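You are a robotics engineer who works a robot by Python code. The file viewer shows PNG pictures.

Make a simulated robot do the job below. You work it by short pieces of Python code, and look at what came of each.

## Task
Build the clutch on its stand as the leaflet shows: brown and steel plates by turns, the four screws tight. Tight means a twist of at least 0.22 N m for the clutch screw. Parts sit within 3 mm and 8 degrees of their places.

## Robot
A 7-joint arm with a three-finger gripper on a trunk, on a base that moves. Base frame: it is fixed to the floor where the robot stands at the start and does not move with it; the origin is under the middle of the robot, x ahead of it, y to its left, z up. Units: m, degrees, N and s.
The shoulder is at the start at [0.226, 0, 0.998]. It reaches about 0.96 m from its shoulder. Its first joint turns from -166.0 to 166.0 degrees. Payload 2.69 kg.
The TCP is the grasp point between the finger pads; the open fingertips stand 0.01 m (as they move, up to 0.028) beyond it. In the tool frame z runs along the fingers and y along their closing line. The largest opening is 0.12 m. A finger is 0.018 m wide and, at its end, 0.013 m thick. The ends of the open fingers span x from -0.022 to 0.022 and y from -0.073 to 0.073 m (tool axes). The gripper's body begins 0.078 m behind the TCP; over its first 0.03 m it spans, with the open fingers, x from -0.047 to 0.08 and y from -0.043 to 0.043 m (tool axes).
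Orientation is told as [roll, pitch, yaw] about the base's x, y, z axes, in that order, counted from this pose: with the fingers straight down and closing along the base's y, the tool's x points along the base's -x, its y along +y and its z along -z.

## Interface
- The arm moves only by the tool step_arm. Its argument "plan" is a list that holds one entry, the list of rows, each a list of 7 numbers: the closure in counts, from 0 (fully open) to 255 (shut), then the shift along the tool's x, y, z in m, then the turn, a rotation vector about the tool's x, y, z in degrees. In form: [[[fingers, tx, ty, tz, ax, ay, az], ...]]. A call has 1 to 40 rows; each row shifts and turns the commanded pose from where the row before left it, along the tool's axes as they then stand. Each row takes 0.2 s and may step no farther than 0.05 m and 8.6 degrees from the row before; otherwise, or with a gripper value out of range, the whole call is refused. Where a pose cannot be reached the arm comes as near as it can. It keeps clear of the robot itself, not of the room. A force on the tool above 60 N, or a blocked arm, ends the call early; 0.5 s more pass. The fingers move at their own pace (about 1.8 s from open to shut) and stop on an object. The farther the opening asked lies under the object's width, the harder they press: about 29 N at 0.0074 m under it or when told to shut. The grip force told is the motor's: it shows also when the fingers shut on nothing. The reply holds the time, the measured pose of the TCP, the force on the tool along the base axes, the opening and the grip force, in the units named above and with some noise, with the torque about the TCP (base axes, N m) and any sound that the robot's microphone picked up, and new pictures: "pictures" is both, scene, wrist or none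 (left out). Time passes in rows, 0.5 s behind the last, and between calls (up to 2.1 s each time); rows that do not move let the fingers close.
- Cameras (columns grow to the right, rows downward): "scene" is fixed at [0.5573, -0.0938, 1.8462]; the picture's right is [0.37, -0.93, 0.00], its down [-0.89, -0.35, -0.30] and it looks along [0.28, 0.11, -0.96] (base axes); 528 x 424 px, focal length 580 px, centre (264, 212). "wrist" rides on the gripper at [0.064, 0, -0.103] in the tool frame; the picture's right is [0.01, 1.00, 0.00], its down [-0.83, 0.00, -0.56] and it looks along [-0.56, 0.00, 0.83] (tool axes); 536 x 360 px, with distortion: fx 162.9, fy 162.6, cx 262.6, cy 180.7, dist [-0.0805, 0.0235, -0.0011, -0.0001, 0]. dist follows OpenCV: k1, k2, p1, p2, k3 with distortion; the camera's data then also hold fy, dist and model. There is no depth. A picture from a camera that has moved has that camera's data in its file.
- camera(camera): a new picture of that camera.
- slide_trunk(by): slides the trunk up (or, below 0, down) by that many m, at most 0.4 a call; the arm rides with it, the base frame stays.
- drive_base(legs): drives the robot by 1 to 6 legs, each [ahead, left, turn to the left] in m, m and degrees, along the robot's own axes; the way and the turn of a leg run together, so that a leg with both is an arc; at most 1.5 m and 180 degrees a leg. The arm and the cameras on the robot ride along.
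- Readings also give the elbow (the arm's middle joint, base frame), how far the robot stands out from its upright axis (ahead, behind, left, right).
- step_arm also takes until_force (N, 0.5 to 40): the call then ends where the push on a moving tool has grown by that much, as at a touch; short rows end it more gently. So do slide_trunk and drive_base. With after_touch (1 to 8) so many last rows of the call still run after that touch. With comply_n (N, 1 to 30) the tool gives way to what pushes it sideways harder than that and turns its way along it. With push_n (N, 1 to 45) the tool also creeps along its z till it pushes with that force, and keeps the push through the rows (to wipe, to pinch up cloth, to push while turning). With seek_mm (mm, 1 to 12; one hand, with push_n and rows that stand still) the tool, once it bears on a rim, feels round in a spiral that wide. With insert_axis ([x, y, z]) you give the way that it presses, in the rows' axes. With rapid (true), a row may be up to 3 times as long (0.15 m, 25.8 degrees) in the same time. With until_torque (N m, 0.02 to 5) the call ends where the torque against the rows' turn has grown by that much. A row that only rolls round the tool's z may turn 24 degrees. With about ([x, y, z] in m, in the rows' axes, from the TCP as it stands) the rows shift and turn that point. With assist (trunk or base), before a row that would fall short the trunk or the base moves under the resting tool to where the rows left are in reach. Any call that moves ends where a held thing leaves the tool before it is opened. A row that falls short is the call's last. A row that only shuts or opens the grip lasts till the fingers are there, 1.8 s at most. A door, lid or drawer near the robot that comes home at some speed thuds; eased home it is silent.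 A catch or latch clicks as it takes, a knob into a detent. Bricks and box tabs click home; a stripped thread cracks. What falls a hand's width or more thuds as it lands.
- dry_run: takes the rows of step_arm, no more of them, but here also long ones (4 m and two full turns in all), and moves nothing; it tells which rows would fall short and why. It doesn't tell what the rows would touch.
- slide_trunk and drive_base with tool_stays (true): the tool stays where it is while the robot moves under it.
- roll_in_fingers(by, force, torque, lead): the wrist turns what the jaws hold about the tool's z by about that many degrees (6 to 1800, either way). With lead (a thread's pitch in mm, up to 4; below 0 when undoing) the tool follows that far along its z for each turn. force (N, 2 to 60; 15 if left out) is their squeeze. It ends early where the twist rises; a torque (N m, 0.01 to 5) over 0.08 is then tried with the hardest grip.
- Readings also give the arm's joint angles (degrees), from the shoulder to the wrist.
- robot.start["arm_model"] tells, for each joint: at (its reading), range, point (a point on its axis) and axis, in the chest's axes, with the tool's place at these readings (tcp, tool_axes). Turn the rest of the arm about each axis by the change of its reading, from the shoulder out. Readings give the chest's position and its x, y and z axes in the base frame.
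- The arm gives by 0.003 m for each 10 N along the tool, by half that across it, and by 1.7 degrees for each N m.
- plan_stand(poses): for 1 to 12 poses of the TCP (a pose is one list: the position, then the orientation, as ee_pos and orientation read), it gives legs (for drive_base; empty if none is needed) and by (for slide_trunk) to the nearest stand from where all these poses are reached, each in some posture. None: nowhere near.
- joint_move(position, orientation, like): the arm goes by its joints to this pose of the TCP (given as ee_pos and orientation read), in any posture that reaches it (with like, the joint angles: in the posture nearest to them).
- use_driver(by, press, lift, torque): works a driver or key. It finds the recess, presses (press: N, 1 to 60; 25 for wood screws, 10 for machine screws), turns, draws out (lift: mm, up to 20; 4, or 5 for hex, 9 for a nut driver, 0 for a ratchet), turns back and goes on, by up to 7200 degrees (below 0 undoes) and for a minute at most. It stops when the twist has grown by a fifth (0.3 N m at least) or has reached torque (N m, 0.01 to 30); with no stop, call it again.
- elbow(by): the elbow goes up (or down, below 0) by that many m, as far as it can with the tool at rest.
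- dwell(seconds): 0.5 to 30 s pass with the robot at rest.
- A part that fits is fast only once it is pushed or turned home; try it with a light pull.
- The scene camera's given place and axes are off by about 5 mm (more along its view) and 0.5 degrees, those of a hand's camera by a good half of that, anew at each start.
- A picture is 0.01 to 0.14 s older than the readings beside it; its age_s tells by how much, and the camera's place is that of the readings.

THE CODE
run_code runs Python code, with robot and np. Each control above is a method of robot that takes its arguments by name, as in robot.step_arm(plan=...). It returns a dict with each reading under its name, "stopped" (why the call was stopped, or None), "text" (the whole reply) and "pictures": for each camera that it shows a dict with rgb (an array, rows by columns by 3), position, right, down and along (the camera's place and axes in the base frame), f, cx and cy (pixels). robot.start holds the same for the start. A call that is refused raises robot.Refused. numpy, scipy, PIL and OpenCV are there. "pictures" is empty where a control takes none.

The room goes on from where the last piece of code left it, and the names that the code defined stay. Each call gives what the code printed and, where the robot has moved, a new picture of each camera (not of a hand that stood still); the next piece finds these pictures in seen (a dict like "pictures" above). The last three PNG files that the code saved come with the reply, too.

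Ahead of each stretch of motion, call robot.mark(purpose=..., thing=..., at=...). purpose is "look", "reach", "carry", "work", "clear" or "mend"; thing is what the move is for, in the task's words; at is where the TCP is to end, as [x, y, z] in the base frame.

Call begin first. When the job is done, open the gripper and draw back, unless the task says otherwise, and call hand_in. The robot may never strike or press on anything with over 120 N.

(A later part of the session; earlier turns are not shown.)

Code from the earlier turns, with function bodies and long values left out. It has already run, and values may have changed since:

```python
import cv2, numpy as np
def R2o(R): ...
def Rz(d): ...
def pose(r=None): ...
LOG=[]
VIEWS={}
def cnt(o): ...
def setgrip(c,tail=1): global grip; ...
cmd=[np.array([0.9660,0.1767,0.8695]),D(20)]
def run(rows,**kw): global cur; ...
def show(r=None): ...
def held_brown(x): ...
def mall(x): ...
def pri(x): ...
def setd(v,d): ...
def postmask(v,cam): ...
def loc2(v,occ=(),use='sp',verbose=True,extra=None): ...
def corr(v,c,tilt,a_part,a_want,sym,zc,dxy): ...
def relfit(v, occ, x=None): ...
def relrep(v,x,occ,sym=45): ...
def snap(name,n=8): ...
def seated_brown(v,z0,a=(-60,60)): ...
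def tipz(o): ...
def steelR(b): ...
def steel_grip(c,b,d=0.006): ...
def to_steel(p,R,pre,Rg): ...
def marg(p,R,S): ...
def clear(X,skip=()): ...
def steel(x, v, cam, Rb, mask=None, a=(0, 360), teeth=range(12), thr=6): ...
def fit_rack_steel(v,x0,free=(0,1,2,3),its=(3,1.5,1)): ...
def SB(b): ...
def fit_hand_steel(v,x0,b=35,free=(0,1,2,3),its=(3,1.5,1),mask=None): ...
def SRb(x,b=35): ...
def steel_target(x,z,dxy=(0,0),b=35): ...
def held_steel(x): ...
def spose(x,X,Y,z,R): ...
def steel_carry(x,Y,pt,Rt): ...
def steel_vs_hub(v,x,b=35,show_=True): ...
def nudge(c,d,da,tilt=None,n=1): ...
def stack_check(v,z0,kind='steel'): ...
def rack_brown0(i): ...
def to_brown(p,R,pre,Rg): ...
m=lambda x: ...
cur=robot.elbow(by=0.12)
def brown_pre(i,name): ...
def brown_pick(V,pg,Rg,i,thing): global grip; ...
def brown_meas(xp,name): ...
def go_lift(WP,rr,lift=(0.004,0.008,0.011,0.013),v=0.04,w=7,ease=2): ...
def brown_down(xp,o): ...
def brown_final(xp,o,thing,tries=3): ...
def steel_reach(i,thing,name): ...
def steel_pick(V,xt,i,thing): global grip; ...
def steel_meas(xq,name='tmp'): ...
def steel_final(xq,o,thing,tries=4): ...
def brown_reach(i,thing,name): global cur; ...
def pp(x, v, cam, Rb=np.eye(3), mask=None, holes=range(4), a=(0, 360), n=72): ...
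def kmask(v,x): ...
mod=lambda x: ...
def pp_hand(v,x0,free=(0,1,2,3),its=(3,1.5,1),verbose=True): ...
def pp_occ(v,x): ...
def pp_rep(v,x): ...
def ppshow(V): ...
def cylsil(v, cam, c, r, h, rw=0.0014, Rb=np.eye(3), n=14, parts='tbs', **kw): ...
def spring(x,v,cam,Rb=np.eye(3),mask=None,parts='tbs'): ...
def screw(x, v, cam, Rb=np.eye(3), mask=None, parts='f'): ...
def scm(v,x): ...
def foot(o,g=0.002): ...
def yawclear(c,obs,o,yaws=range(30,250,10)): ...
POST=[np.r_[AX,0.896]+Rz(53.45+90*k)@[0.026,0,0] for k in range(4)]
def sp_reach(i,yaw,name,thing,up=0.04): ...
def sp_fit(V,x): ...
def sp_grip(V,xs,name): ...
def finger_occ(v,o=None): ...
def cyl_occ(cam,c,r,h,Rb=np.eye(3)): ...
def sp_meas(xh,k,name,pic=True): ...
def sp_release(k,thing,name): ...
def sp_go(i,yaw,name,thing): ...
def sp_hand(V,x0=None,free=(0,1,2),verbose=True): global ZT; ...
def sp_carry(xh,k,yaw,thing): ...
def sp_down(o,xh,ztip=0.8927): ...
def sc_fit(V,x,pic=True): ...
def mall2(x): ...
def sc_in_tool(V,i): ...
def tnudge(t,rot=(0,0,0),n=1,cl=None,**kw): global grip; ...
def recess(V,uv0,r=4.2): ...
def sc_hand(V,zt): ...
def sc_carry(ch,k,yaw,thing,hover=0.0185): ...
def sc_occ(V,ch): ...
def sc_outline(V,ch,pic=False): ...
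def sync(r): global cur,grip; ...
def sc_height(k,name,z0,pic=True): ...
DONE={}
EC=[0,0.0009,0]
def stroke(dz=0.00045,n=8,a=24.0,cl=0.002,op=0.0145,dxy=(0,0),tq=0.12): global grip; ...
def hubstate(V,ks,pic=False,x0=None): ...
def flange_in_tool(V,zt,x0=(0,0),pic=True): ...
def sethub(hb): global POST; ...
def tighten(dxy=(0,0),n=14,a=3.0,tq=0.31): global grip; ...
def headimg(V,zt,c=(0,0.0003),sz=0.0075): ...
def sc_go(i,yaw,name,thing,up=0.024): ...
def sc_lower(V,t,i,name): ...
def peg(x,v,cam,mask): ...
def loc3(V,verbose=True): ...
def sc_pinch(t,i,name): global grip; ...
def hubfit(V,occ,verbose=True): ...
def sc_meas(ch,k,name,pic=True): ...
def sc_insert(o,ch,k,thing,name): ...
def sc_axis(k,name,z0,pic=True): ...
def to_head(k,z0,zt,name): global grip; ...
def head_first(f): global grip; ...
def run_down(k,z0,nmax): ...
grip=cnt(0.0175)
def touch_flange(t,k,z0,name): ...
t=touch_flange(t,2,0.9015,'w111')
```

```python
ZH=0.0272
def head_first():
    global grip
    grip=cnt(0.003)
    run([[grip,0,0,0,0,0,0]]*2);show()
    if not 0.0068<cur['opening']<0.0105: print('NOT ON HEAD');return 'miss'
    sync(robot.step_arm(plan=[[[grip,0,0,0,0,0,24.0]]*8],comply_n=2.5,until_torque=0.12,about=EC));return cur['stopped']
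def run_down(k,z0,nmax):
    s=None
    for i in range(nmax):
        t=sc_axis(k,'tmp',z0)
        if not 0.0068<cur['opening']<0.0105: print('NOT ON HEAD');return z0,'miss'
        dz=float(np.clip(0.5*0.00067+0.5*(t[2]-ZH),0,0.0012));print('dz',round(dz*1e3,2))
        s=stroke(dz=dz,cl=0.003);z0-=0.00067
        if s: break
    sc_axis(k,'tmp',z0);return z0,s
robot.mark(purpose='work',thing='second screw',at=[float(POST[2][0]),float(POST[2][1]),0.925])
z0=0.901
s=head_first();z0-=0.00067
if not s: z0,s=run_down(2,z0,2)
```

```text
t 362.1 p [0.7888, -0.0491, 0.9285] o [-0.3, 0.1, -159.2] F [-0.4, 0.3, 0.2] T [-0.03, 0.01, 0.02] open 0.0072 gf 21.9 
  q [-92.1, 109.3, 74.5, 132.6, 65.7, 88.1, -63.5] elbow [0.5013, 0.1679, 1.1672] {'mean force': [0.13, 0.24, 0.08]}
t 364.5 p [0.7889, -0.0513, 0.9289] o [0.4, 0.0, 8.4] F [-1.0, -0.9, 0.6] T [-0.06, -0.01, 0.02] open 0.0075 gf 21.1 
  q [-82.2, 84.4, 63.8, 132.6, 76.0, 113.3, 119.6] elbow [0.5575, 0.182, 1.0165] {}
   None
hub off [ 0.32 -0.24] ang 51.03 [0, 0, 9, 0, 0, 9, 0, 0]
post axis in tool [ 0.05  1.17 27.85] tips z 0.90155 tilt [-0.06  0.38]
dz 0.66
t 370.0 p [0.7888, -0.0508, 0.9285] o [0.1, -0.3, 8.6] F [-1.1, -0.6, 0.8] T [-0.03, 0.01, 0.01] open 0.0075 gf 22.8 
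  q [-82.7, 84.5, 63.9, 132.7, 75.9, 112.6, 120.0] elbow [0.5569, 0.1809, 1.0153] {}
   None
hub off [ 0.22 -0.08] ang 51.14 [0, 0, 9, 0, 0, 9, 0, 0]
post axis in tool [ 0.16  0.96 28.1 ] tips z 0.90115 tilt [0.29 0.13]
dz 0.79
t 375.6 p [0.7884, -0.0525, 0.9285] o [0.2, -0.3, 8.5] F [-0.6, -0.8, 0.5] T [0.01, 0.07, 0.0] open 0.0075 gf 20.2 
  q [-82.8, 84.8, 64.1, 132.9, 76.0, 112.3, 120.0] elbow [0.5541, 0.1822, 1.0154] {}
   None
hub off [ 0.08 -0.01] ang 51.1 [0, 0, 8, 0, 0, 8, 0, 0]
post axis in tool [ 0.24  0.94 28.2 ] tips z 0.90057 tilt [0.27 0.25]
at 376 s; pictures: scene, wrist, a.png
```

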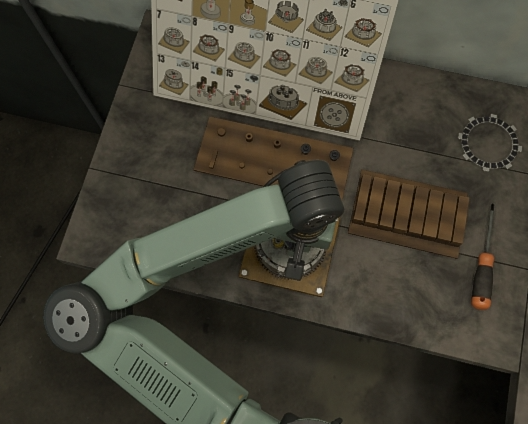

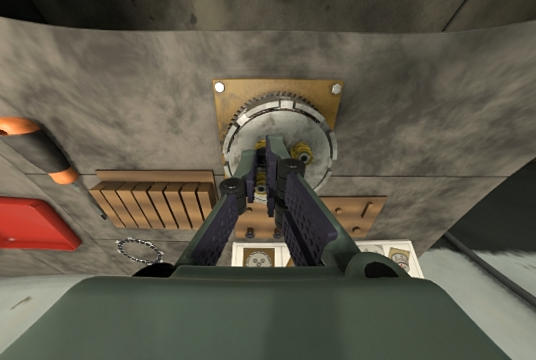

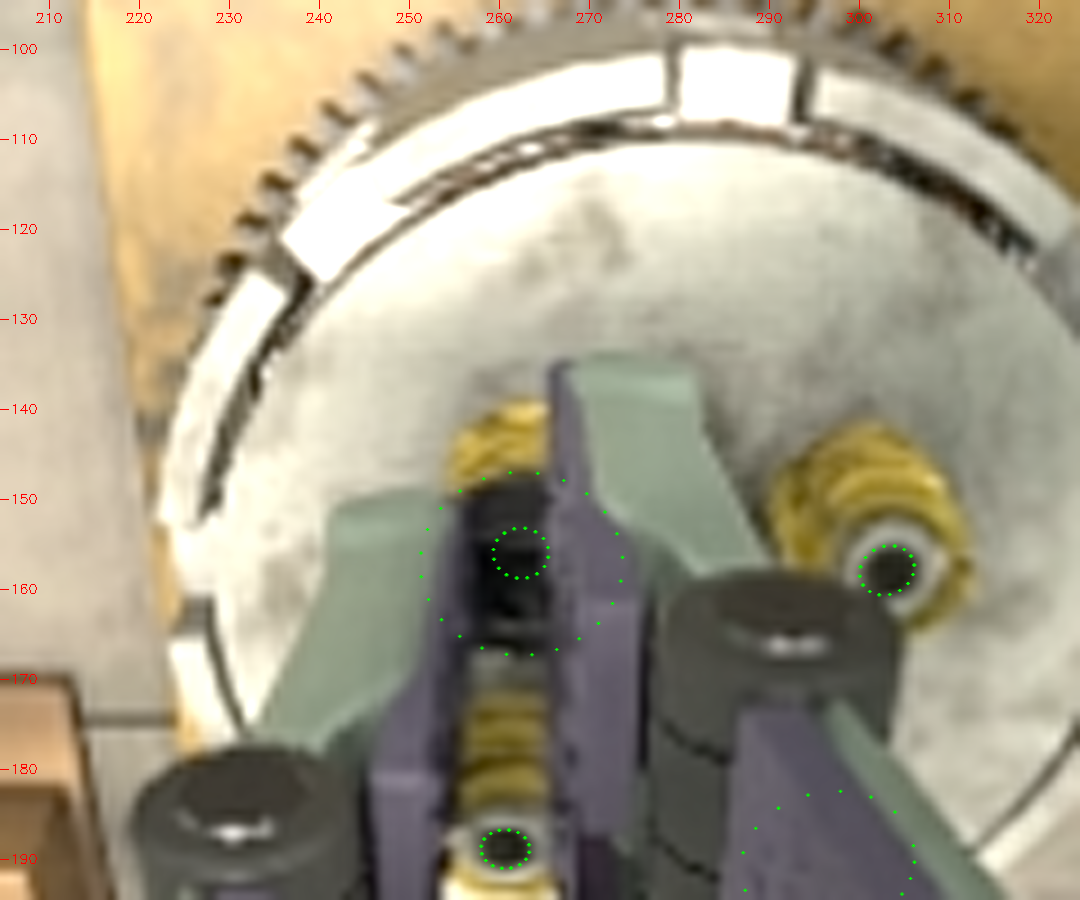

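```python
def run_down(k,z0,nmax):
    s=None
    for i in range(nmax):
        if not 0.0068<cur['opening']<0.0105: print('NOT ON HEAD');return z0,'miss'
        dz=0.0006 if cur['wrist_force'][2]<1.5 else 0.0002
        s=stroke(dz=dz,cl=0.003);z0-=0.00055;t=sc_axis(k,'tmp',z0)
        if s: break
    return z0,s
z0=0.8994
z0,s=run_down(2,z0,4)
```

```text
t 381.1 p [0.7885, -0.0524, 0.928] o [0.2, 0.2, 8.4] F [1.5, -3.0, -0.1] T [-0.06, -0.02, 0.01] open 0.0075 gf 19.4 
  q [-82.9, 85.0, 64.4, 132.6, 75.7, 112.1, 120.3] elbow [0.5554, 0.1846, 1.0167] {}
   None
hub off [ 0.2  -0.06] ang 51.16 [0, 0, 8, 0, 0, 8, 0, 0]
post axis in tool [ 0.23  0.75 27.81] tips z 0.90004 tilt [-0.22  0.17]
t 386.6 p [0.7893, -0.0521, 0.9263] o [0.1, 0.1, 8.4] F [-0.2, -1.3, 0.5] T [0.0, 0.02, 0.02] open 0.0075 gf 19.1 
  q [-83.1, 85.2, 64.6, 132.7, 75.7, 111.7, 120.4] elbow [0.5547, 0.1848, 1.0209] {}
   None
hub off [ 0.29 -0.26] ang 50.98 [0, 0, 9, 0, 0, 9, 0, 0]
post axis in tool [ 0.19  0.98 27.73] tips z 0.89941 tilt [-0.12  0.09]
t 392.1 p [0.7894, -0.052, 0.9259] o [0.1, 0.2, 8.4] F [0.3, -3.4, -0.5] T [-0.07, -0.03, 0.03] open 0.0075 gf 20.4 
  q [-83.2, 85.3, 64.7, 132.7, 75.7, 111.6, 120.4] elbow [0.5539, 0.1863, 1.0194] {}
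   None
hub off [ 0.2  -0.23] ang 50.94 [0, 0, 9, 0, 0, 9, 0, 0]
post axis in tool [ 0.43  0.89 27.74] tips z 0.89887 tilt [-0.22  0.07]
t 397.7 p [0.7886, -0.0509, 0.9255] o [-0.1, 0.0, 36.8] F [-0.6, -2.0, 0.2] T [-0.03, 0.1, 0.12] open 0.0073 gf 21.3 
  q [-84.7, 88.3, 66.3, 132.8, 74.7, 108.3, 93.0] elbow [0.5472, 0.1879, 1.0383] {}
   stopped in row 19: the torque grew by the amount asked; the commanded pose is now the measured one
hub off [0. 0.] ang 51.02 [0, 0, 0, 0, 0, 0, 0, 0]
post axis in tool [ 0.07  0.75 28.18] tips z 0.89879 tilt [ 0.06 -0.08]
at 398 s; pictures: scene, wrist, a.png
```

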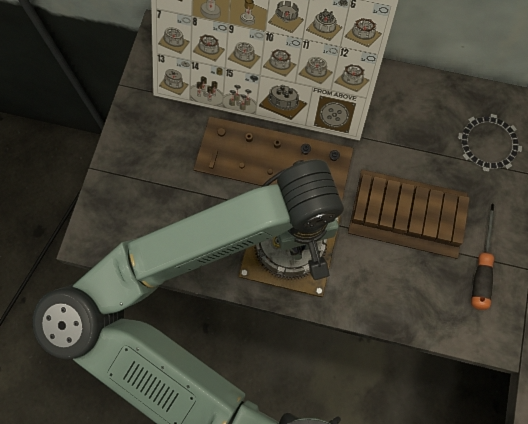

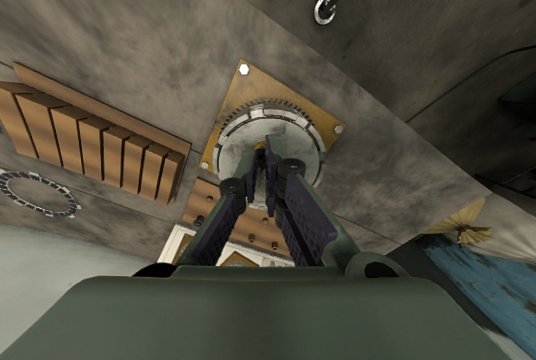

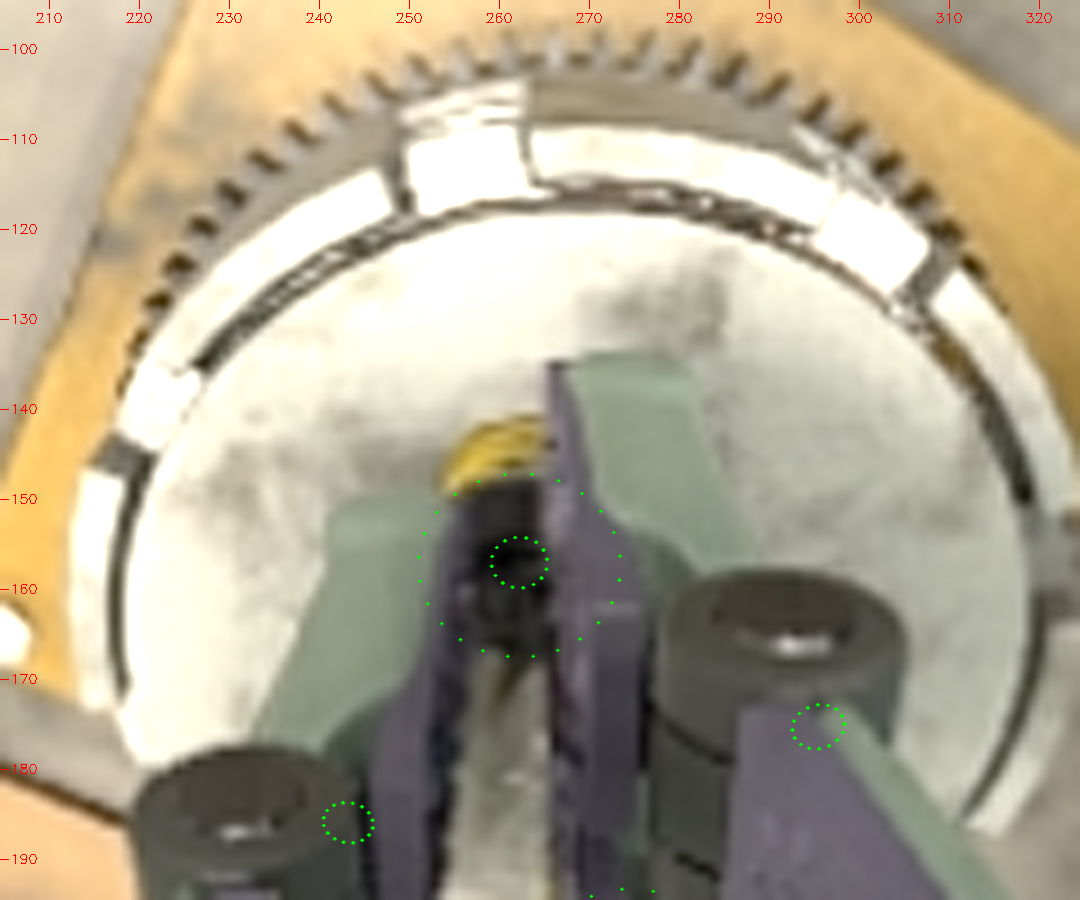

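```python
DONE[2]=0.8975
robot.mark(purpose='clear',thing='second screw',at=[float(pose()[0][0]),float(pose()[0][1]),0.95])
setgrip(cnt(0.014),1)
V,t=sc_go(2,125,'w112','third screw')
```

```text
t 398.2 p [0.7887, -0.0507, 0.9255] o [-0.1, -0.1, 36.9] F [-0.1, -0.2, -0.2] T [-0.02, -0.02, 0.01] open 0.0141 gf 0.0 
  q [-84.7, 88.3, 66.3, 132.8, 74.7, 108.3, 93.0] elbow [0.5452, 0.1877, 1.04] {'mean force': [-0.37, -0.76, 0.1]}
{('hand', 'posts'): (7, 0.0), ('hand', 'bench'): (30, 0.96), ('hand', 'leaflet'): (30, 0.96)}
q end [-66.  93.  85.  93.  86.  95.  28.] min margin 6 elbow z min 1.008
t 401.8 p [0.991, 0.011, 0.859] o [-0.1, -0.1, 124.9] F [0.3, 0.1, 0.0] T [0.0, 0.0, 0.0] open 0.0282 gf 0.0 
  q [-66.6, 102.3, 92.4, 93.8, 77.9, 86.8, 28.6] elbow [0.6506, 0.1411, 1.1051] {}
  err mm [0.2 0.  0.1] cmd-meas [-0.2 -0.4 -0.3]
loc3 mm [-1.58  0.41  0.21] 78
screw in tool [ 1.22 -0.87 35.61] tilt [0.02 0.14]
at 402 s; pictures: scene, wrist, a.png
```

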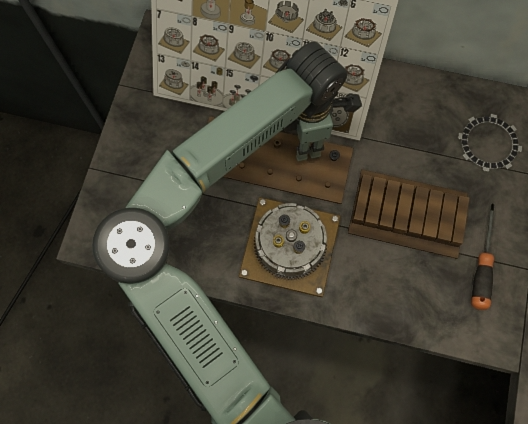

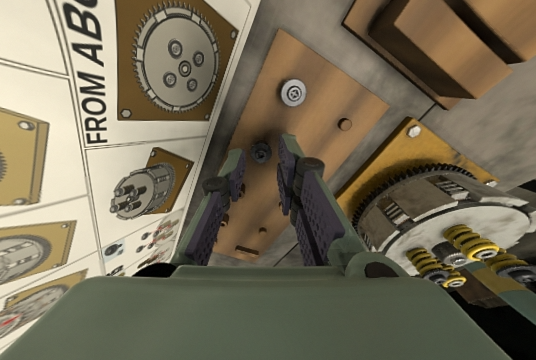

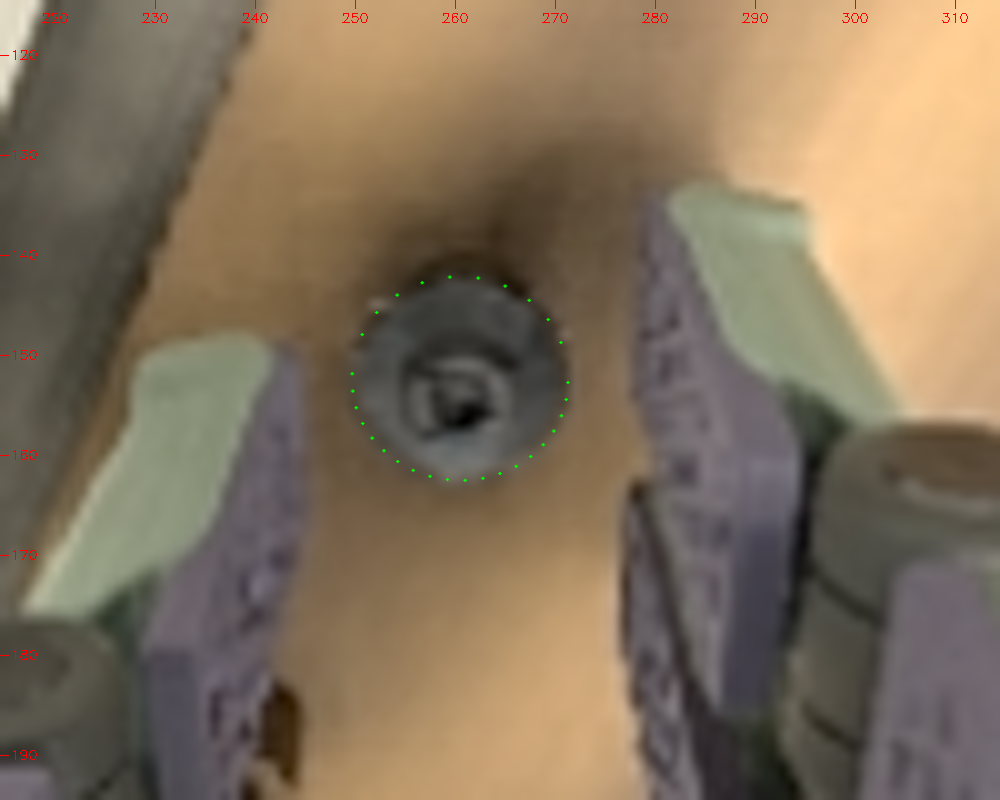

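```python
ZF=0.0241
V,t=sc_lower(V,t,2,'w113')
```

```text
t 402.9 p [0.9933, 0.0103, 0.8479] o [0.0, -0.1, 124.9] F [-1.7, 0.0, -0.6] T [-0.01, 0.02, -0.01] open 0.0282 gf 0.0 
  q [-66.0, 101.5, 93.4, 93.4, 78.8, 86.0, 28.6] elbow [0.6549, 0.1406, 1.102] {}
loc3 mm [-0.61  0.31 -0.17] 74
screw in tool [-1.32  1.29 24.13] tilt [-0.06  0.08]
t 403.3 p [0.9919, 0.0119, 0.8471] o [-0.1, -0.1, 124.9] F [0.3, 0.8, -0.1] T [0.0, -0.01, 0.03] open 0.0282 gf 0.0 
  q [-66.4, 101.4, 93.4, 93.7, 78.9, 85.9, 28.6] elbow [0.6537, 0.1404, 1.1013] {}
loc3 mm [-0.94  0.31 -0.04] 73
screw in tool [ 0.97  0.83 23.45] tilt [0.02 0.14]
at 403 s; pictures: scene, wrist, a.png
```

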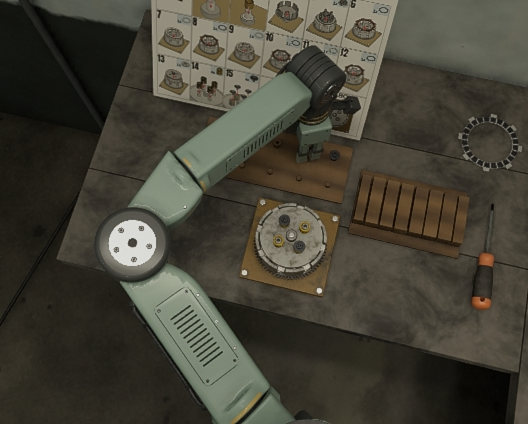

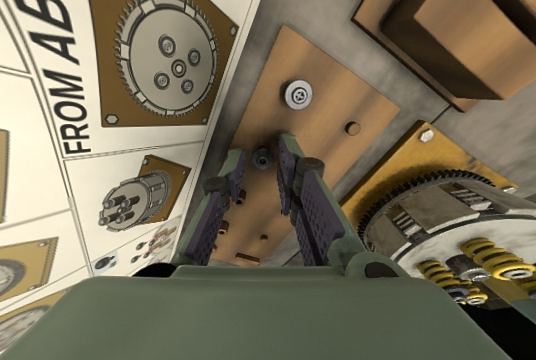

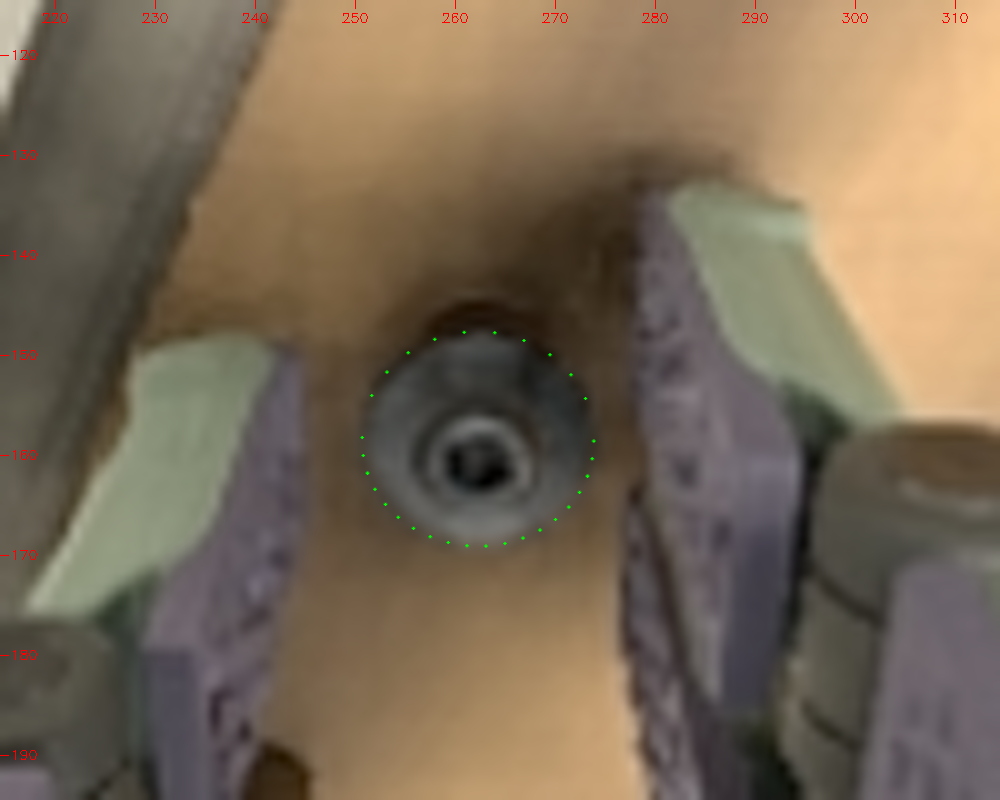

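```python
ch=sc_pinch(t,2,'w114');print(ch)
sc_carry(ch,1,120,'third screw');o=sc_meas(ch,1,'w115')
```

```text
t 404.3 p [0.9917, 0.0119, 0.8467] o [-0.1, -0.1, 124.9] F [0.5, 0.9, 0.1] T [0.01, 0.02, -0.01] open 0.0194 gf 16.2 
  q [-66.4, 101.5, 93.3, 93.7, 78.8, 86.0, 28.6] elbow [0.6536, 0.1404, 1.1004] {'mean force': [0.2, 0.04, 0.37]}
loc3 mm [-1.09  0.15 -0.01] 64
screw in tool [ 1.04  0.45 23.09] tilt [0.02 0.14]
outline [ 0.64  0.81 23.09  9.32] [7, 9]
[0.0005 0.0002 0.0231]
{('hand', 'bench'): (30, 0.0), ('held', 'bench'): (18, 0.0), ('hand', 'posts'): (8, 0.96), ('held', 'posts'): (0, 0.96), ('held', 'basket'): (26, 0.96)}
q end [-97. 108.  73. 129.  66.  91.  24.] min margin 15 elbow z min 1.072
t 407.6 p [0.785, -0.0175, 0.9389] o [-0.1, 0.1, 119.8] F [-0.5, 0.4, -0.4] T [-0.03, 0.0, 0.0] open 0.0187 gf 16.4 
  q [-96.2, 107.7, 73.1, 130.3, 65.7, 90.7, 23.3] elbow [0.4784, 0.1713, 1.1537] {}
outline [ 0.86  0.17 23.09  9.63] [10, 10]
hub off [-0.25  0.45] ang 49.81 [0, 11, 0, 11, 13, 6, 13, 1]
tip(12) vs post [-0.73 -4.78  6.3 ] axis deg [ 0.13 -0.04]
at 408 s; pictures: scene, wrist, b.png, a.png
```

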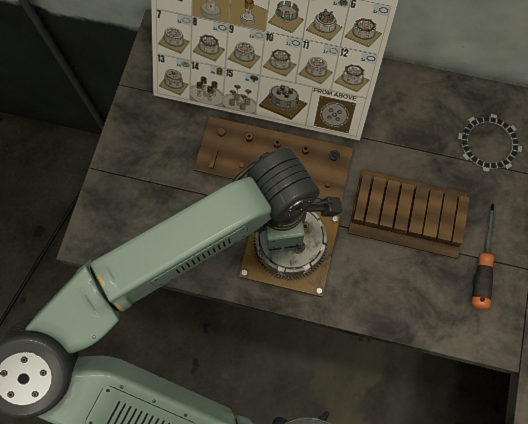

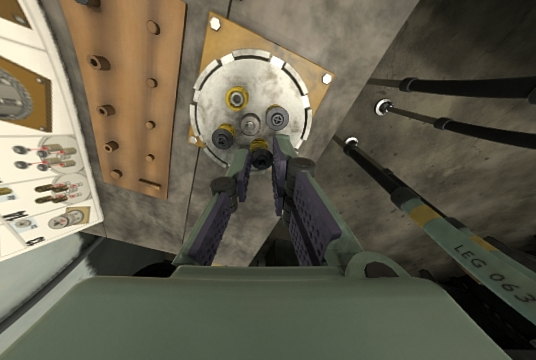

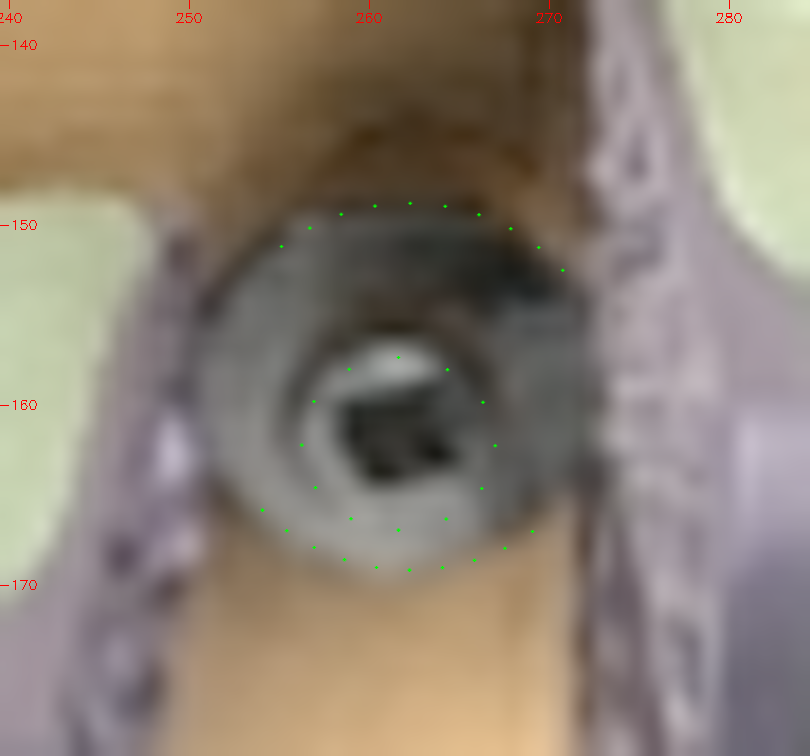

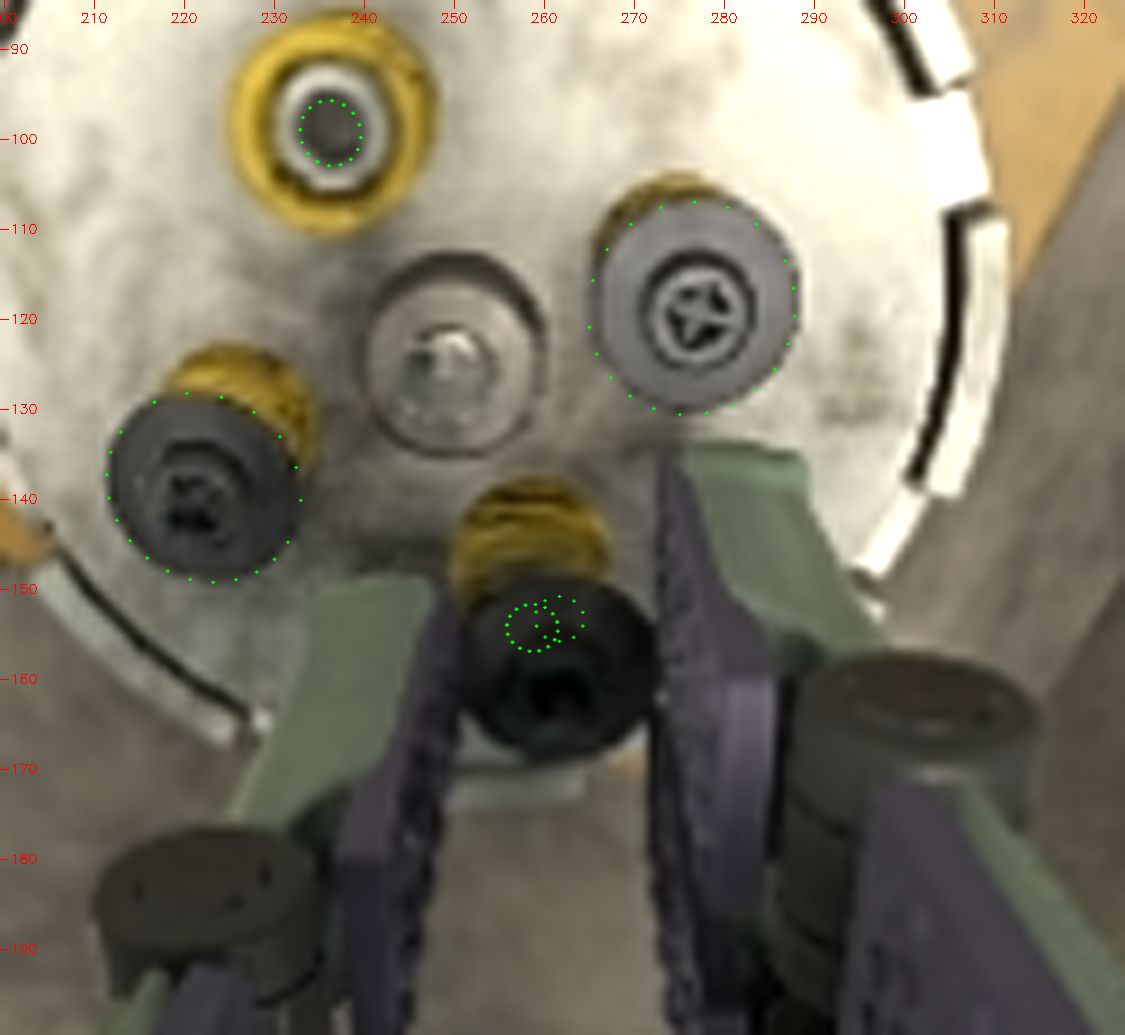

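```python
ch[0]=0.0007
def sc_align(o,ch,k,name):
    lag=(cmd[0]-pose()[0])*1e3*0.6
    nudge(o['c'],[-o['d'][0]-lag[0],-o['d'][1]-lag[1],-(o['d'][2]-2.8)],0,n=1)
    o=sc_meas(ch,k,name)
    for _ in range(2):
        if np.hypot(*o['d'][:2])<0.7: break
        nudge(o['c'],[-o['d'][0]*0.7,-o['d'][1]*0.7,0],0,n=1);o=sc_meas(ch,k,name)
    return o
o=sc_meas(ch,1,'w115',False);o=sc_align(o,ch,1,'w116')
```

```text
outline [ 0.86  0.19 23.09  9.63] [10, 10]
hub off [-0.24  0.44] ang 49.8 [0, 11, 0, 11, 13, 6, 13, 1]
tip(12) vs post [-0.63 -4.95  6.26] axis deg [ 0.13 -0.04]
t 408.2 p [0.7855, -0.0123, 0.9354] o [0.0, 0.2, 119.8] F [0.1, 1.1, -0.8] T [0.01, -0.03, 0.0] open 0.0187 gf 15.6 
  q [-96.5, 107.2, 73.9, 129.9, 66.5, 90.6, 24.0] elbow [0.4772, 0.1728, 1.1517] {}
outline [ 0.75  0.36 23.09  9.68] [7, 9]
hub off [-0.15  0.32] ang 49.56 [0, 15, 0, 15, 13, 7, 13, 1]
tip(12) vs post [0.74 0.2  2.07] axis deg [ 0.1  -0.18]
t 408.7 p [0.785, -0.0139, 0.9339] o [-0.1, 0.1, 119.8] F [0.7, -0.2, -0.1] T [-0.05, 0.01, -0.02] open 0.0187 gf 16.1 
  q [-96.5, 107.3, 73.9, 130.2, 66.5, 90.5, 23.9] elbow [0.4757, 0.1754, 1.1497] {}
outline [ 0.76  0.36 23.09  9.69] [7, 9]
hub off [0.21 0.23] ang 50.29 [0, 11, 0, 11, 14, 7, 12, 2]
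tip(12) vs post [-0.17 -0.36  1.78] axis deg [ 0.13 -0.04]
at 409 s; pictures: scene, wrist, a.png
```

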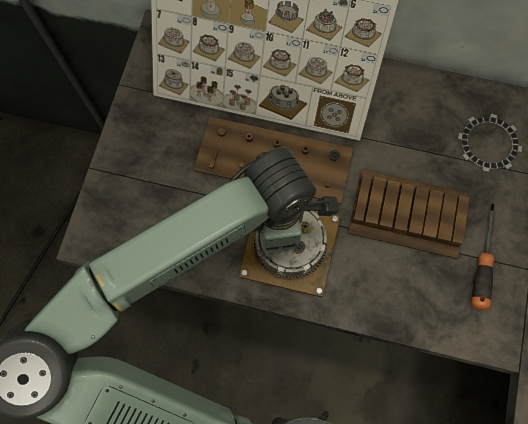

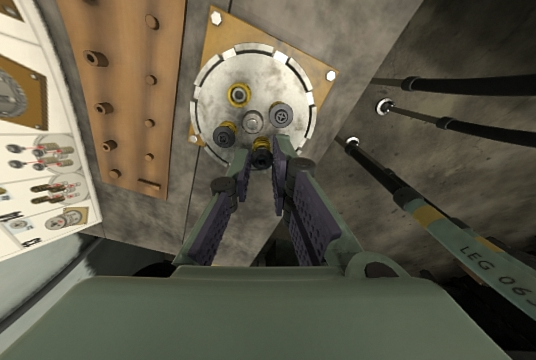

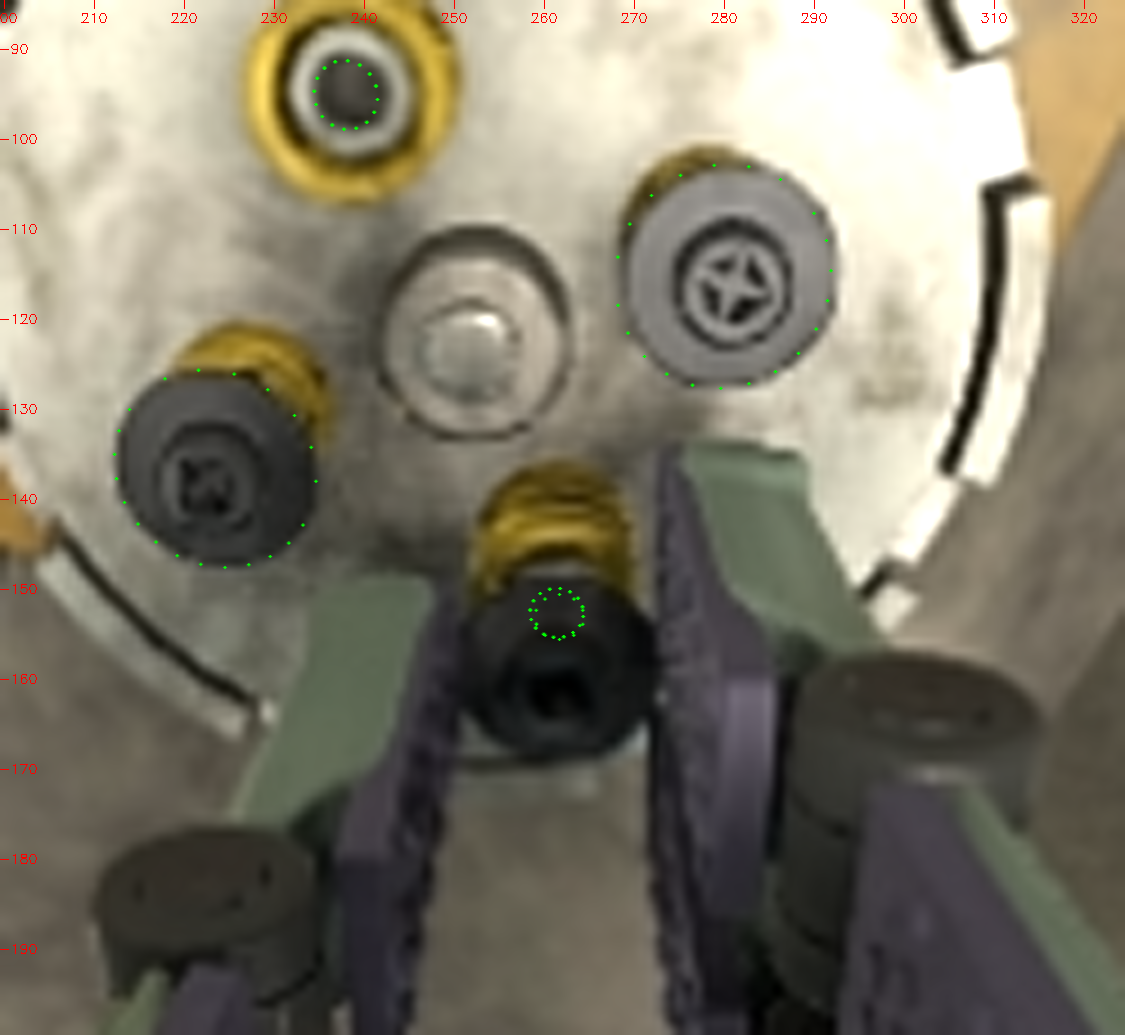

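```python
def sc_insert(o,ch,k,thing,name,n_=8,a=22.0):
    p,R=pose();d=o['d']/1e3;n=8
    rows=[[float(grip)]+(R.T@[-d[0]*0.6,-d[1]*0.6,-0.001]).tolist()+[0,0,0]]+[[float(grip)]+(R.T@[0,0,-(d[2]+0.0095)/n]).tolist()+[0,0,0]]*n
    run(rows,until_force=3,comply_n=2);show()
    o=sc_meas(ch,k,name)
    if o['d'][2]>-5.5 or not LOG[-1]['stopped']: print('NOT IN');return o,False
    robot.mark(purpose='work',thing=thing,at=[float(POST[k][0]),float(POST[k][1]),0.926])
    sync(robot.step_arm(plan=[[[float(grip),0,0,0,0,0,a]]*n_+[[float(grip),0,0,0,0,0,0]]],push_n=2.5,comply_n=2,until_torque=0.12,about=[float(ch[0]),float(ch[1]),0]))
    o=sc_meas(ch,k,name+'b');return o,not cur['stopped']
o,ok=sc_insert(o,ch,1,'third screw','w117',5,23.0);print(ok)
```

```text
STOPPED stopped in row 7: the force on the tool changed by as much as was asked; the commanded pose now lies on the row's line, as far along as the tool got
t 410.5 p [0.7858, -0.0138, 0.9282] o [0.1, 0.4, 119.9] F [0.6, -0.9, -0.6] T [0.01, 0.01, 0.0] open 0.0193 gf 16.6 
  q [-96.5, 106.7, 74.9, 130.6, 67.4, 89.9, 23.7] elbow [0.4749, 0.1764, 1.151] {}
outline [ 1.11  0.16 23.09  9.68] [9, 10]
hub off [0.16 0.55] ang 50.24 [0, 9, 0, 9, 11, 7, 10, 2]
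tip(12) vs post [ 0.11 -0.88 -5.87] axis deg [ 0.12 -0.4 ]
t 412.2 p [0.7846, -0.014, 0.9258] o [-0.2, 0.1, 4.7] F [-1.5, -0.4, 1.8] T [-0.01, 0.05, 0.03] open 0.0193 gf 16.0 
  q [-90.8, 91.0, 68.1, 130.5, 74.3, 105.7, 133.3] elbow [0.5077, 0.1918, 1.0551] {}
   None
outline [ 1.22  0.49 23.09  9.46] [10, 9]
hub off [ 0.09 -0.13] ang 50.14 [0, 0, 0, 0, 11, 5, 6, 4]
tip(12) vs post [-0.87  0.09 -6.14] axis deg [-0.08 -0.2 ]
True
at 412 s; pictures: scene, wrist, a.png
```

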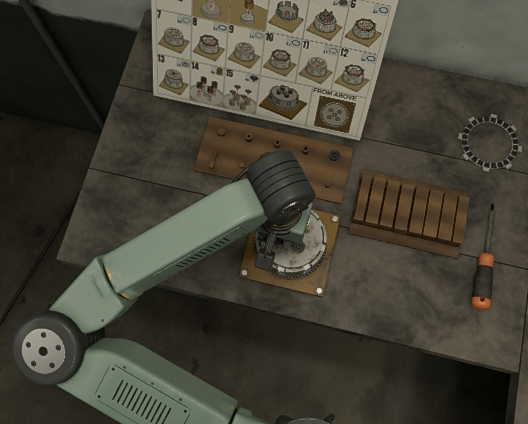

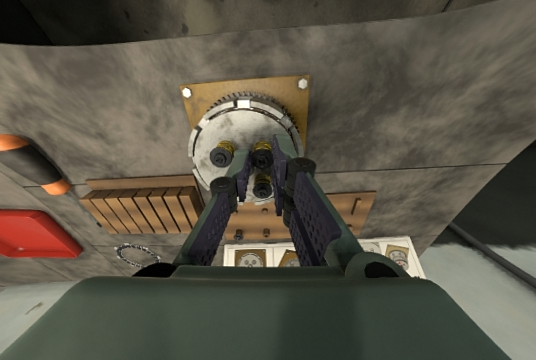

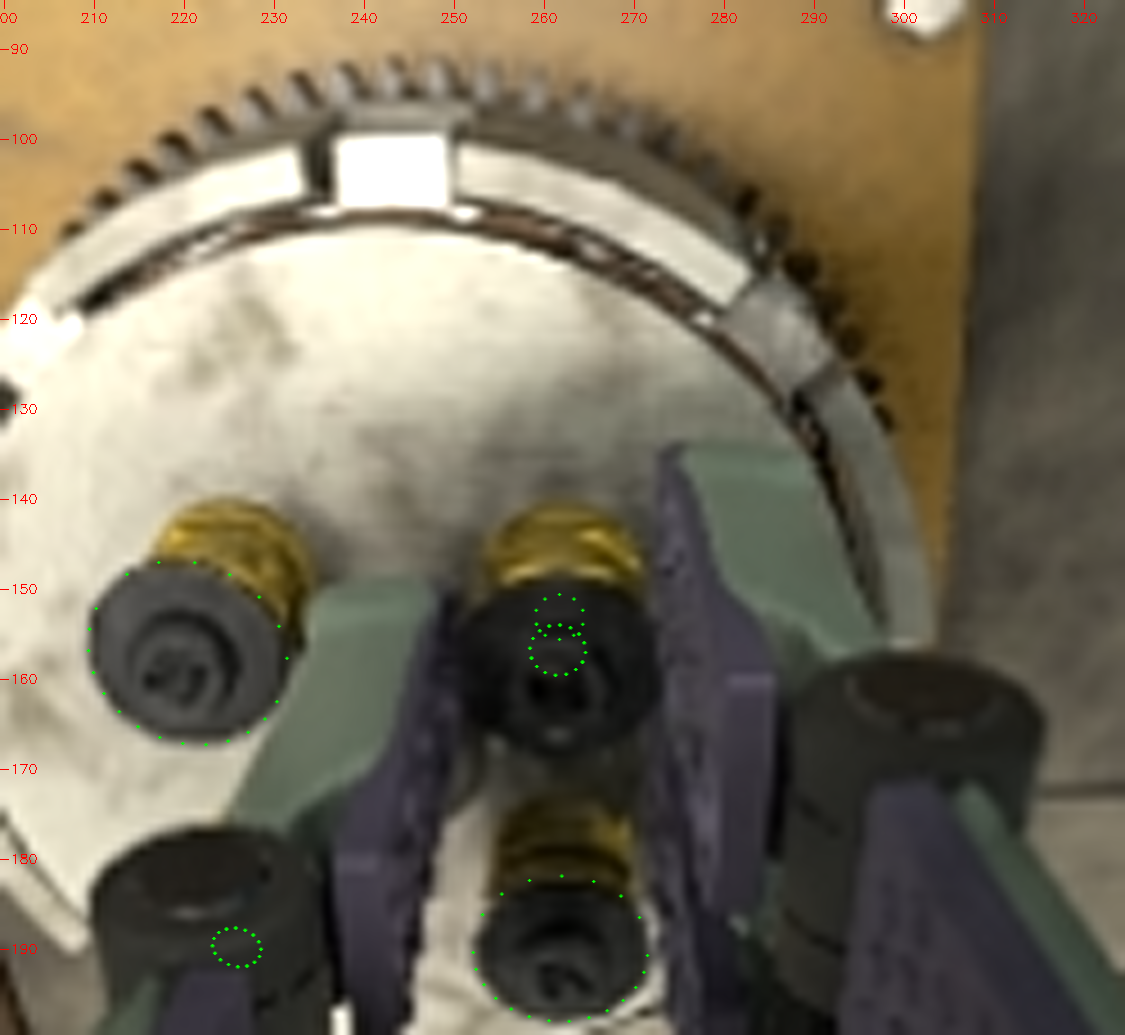

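```python
def to_head(k,z0,name,yaw=198):
    global grip
    a=(yaw-R2o(pose()[1])[2])%360;n=int(np.ceil(a/24))
    g1=cnt(0.023);grip=cnt(0.016)
    rows=[[g1,0,0,0,0,0,0],[g1,0,-0.0006,-0.0055,0,0,0]]+[[g1,0,0,0,0,0,-a/n]]*n
    sync(robot.step_arm(plan=[rows],about=EC))
    t=sc_axis(k,name,z0);f=flange_in_tool(VIEWS[name],t[2],t[:2],False)
    if t[2]<0.0283: print('LOW');return t,False
    n=int(np.ceil((t[2]-0.0275+0.0022)/0.0008));m_=(t+f)/2
    run([[grip,float(m_[0])*0.85,float(m_[1]-0.0009)*0.85,0,0,0,0],[grip,0,0,0,0,0,0]]+[[grip,0,0,0.0008,0,0,0]]*n+[[grip,0,0,0,0,0,0]],until_force=2);show();ok=bool(cur['stopped'])
    return sc_axis(k,name+'b',z0),ok
t,ok=to_head(1,0.9015,'w118');print(ok)
```

```text
t 415.2 p [0.7858, -0.0122, 0.9311] o [0.3, 0.2, -161.8] F [-0.7, 0.6, 0.8] T [0.0, 0.02, 0.0] open 0.0233 gf 0.0 
  q [-96.5, 106.9, 74.2, 130.3, 67.0, 90.2, -54.4] elbow [0.4741, 0.1764, 1.149] {}
   None
hub off [0.03 0.27] ang 49.25 [0, 12, 0, 12, 10, 6, 0, 0]
post axis in tool [-0.87 -0.3  29.92] tips z 0.90343 tilt [ 0.28 -0.23]
flange in tool [-1.24  0.07 29.92] [6, 10]
STOPPED stopped in row 8: the force on the tool changed by as much as was asked; the commanded pose now lies on the row's line, as far along as the tool got
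t 417.4 p [0.7855, -0.0117, 0.9283] o [0.3, 0.2, -161.7] F [0.6, 0.2, 0.1] T [-0.01, 0.01, 0.0] open 0.0163 gf 0.0 
  q [-96.8, 106.7, 74.5, 130.6, 67.3, 90.0, -54.4] elbow [0.4724, 0.1734, 1.1482] {}
hub off [0.2  0.48] ang 48.87 [0, 11, 0, 11, 9, 5, 0, 0]
post axis in tool [ 0.53  0.83 27.11] tips z 0.90107 tilt [ 0.28 -0.22]
True
at 417 s; pictures: scene, wrist, a.png
```

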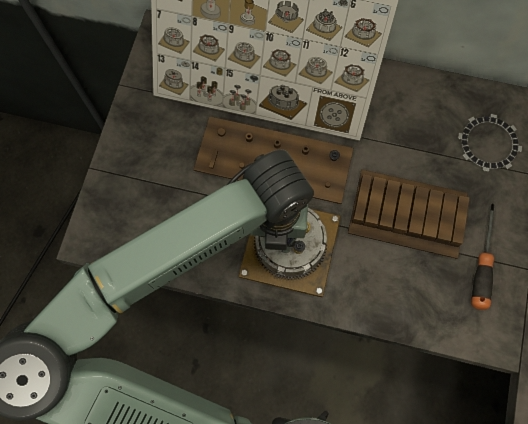

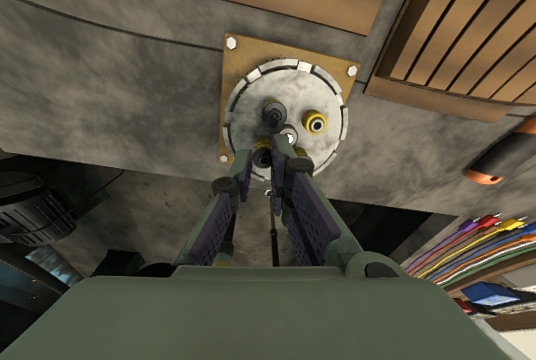

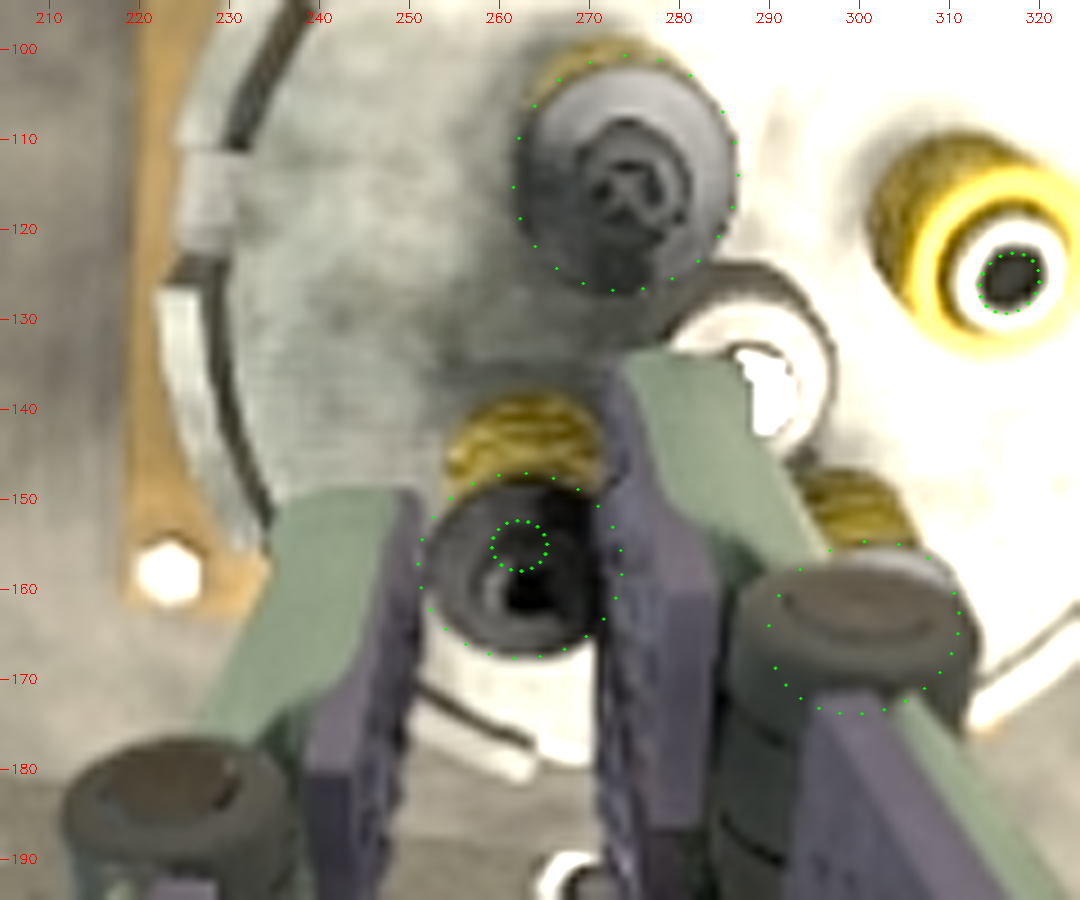

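```python
def head_first(k,hub_ang):
    global grip
    grip=cnt(0.003)
    run([[grip,0,0,0,0,0,0]]*2);show()
    if not 0.0068<cur['opening']<0.0105: print('NOT ON HEAD');return 'miss'
    da=np.clip(53.4-hub_ang,-4,4);p,R=pose();d=R.T@(Rz(hub_ang+90*k+90)@[np.radians(da)*0.026,0,0])
    rows=[[grip,float(d[0]),float(d[1]),0,0,0,0]] if abs(da)>1.5 else []
    sync(robot.step_arm(plan=[rows+[[grip,0,0,0,0,0,24.0]]*8],comply_n=3,until_torque=0.12,about=EC));return cur['stopped']
z0=0.9011
s=head_first(1,48.9);z0-=0.00053;t=sc_axis(1,'tmp',z0)
if not s: z0,s=run_down(1,z0,3)
```

```text
t 418.3 p [0.7859, -0.012, 0.9282] o [0.4, 0.3, -161.8] F [0.3, 0.5, 0.2] T [-0.01, -0.02, 0.04] open 0.008 gf 20.2 
  q [-96.8, 106.7, 74.5, 130.6, 67.3, 89.9, -54.5] elbow [0.4724, 0.1734, 1.1482] {'mean force': [0.56, -0.89, 0.09]}
t 421.1 p [0.7835, -0.0155, 0.9271] o [-0.4, -0.2, 6.0] F [1.0, -1.9, 0.3] T [-0.14, -0.02, 0.0] open 0.0078 gf 19.4 
  q [-87.7, 83.4, 63.7, 131.0, 77.1, 113.7, 129.5] elbow [0.5268, 0.1898, 1.0127] {}
   None
hub off [-0.12 -0.  ] ang 51.67 [0, 0, 0, 0, 2, 2, 8, 4]
post axis in tool [-0.94  0.95 27.79] tips z 0.90171 tilt [ 0.24 -0.37]
t 426.7 p [0.7838, -0.0154, 0.9267] o [-0.4, -0.2, 5.9] F [-0.4, 0.0, 0.0] T [0.02, 0.05, 0.06] open 0.0078 gf 19.0 
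  q [-87.8, 83.5, 63.8, 130.9, 77.1, 113.4, 129.7] elbow [0.5262, 0.1866, 1.0099] {}
   None
hub off [ 0.02 -0.15] ang 51.35 [0, 0, 0, 0, 2, 2, 8, 5]
post axis in tool [-0.71  0.93 28.05] tips z 0.90142 tilt [ 0.24 -0.37]
t 432.2 p [0.784, -0.0161, 0.9274] o [-0.4, 0.0, 5.9] F [-0.7, 0.2, -0.1] T [0.02, 0.02, 0.02] open 0.0078 gf 19.5 
  q [-87.8, 83.7, 64.0, 130.9, 77.0, 113.3, 129.7] elbow [0.5249, 0.189, 1.0123] {}
   None
hub off [ 0.25 -0.1 ] ang 51.76 [0, 0, 0, 0, 2, 2, 8, 4]
post axis in tool [-0.59  0.91 27.95] tips z 0.90078 tilt [ 0.05 -0.39]
t 437.7 p [0.7836, -0.0143, 0.9268] o [-0.3, -0.1, 5.9] F [0.4, -0.2, 0.0] T [0.0, 0.01, 0.02] open 0.0078 gf 18.7 
  q [-88.0, 83.9, 64.3, 131.0, 77.1, 113.0, 129.8] elbow [0.5265, 0.1913, 1.0128] {}
   None
hub off [0.24 0.13] ang 51.85 [0, 0, 0, 0, 2, 2, 8, 4]
post axis in tool [-0.77  0.76 27.86] tips z 0.90013 tilt [ 0.14 -0.29]
at 438 s; pictures: scene, wrist, a.png
```

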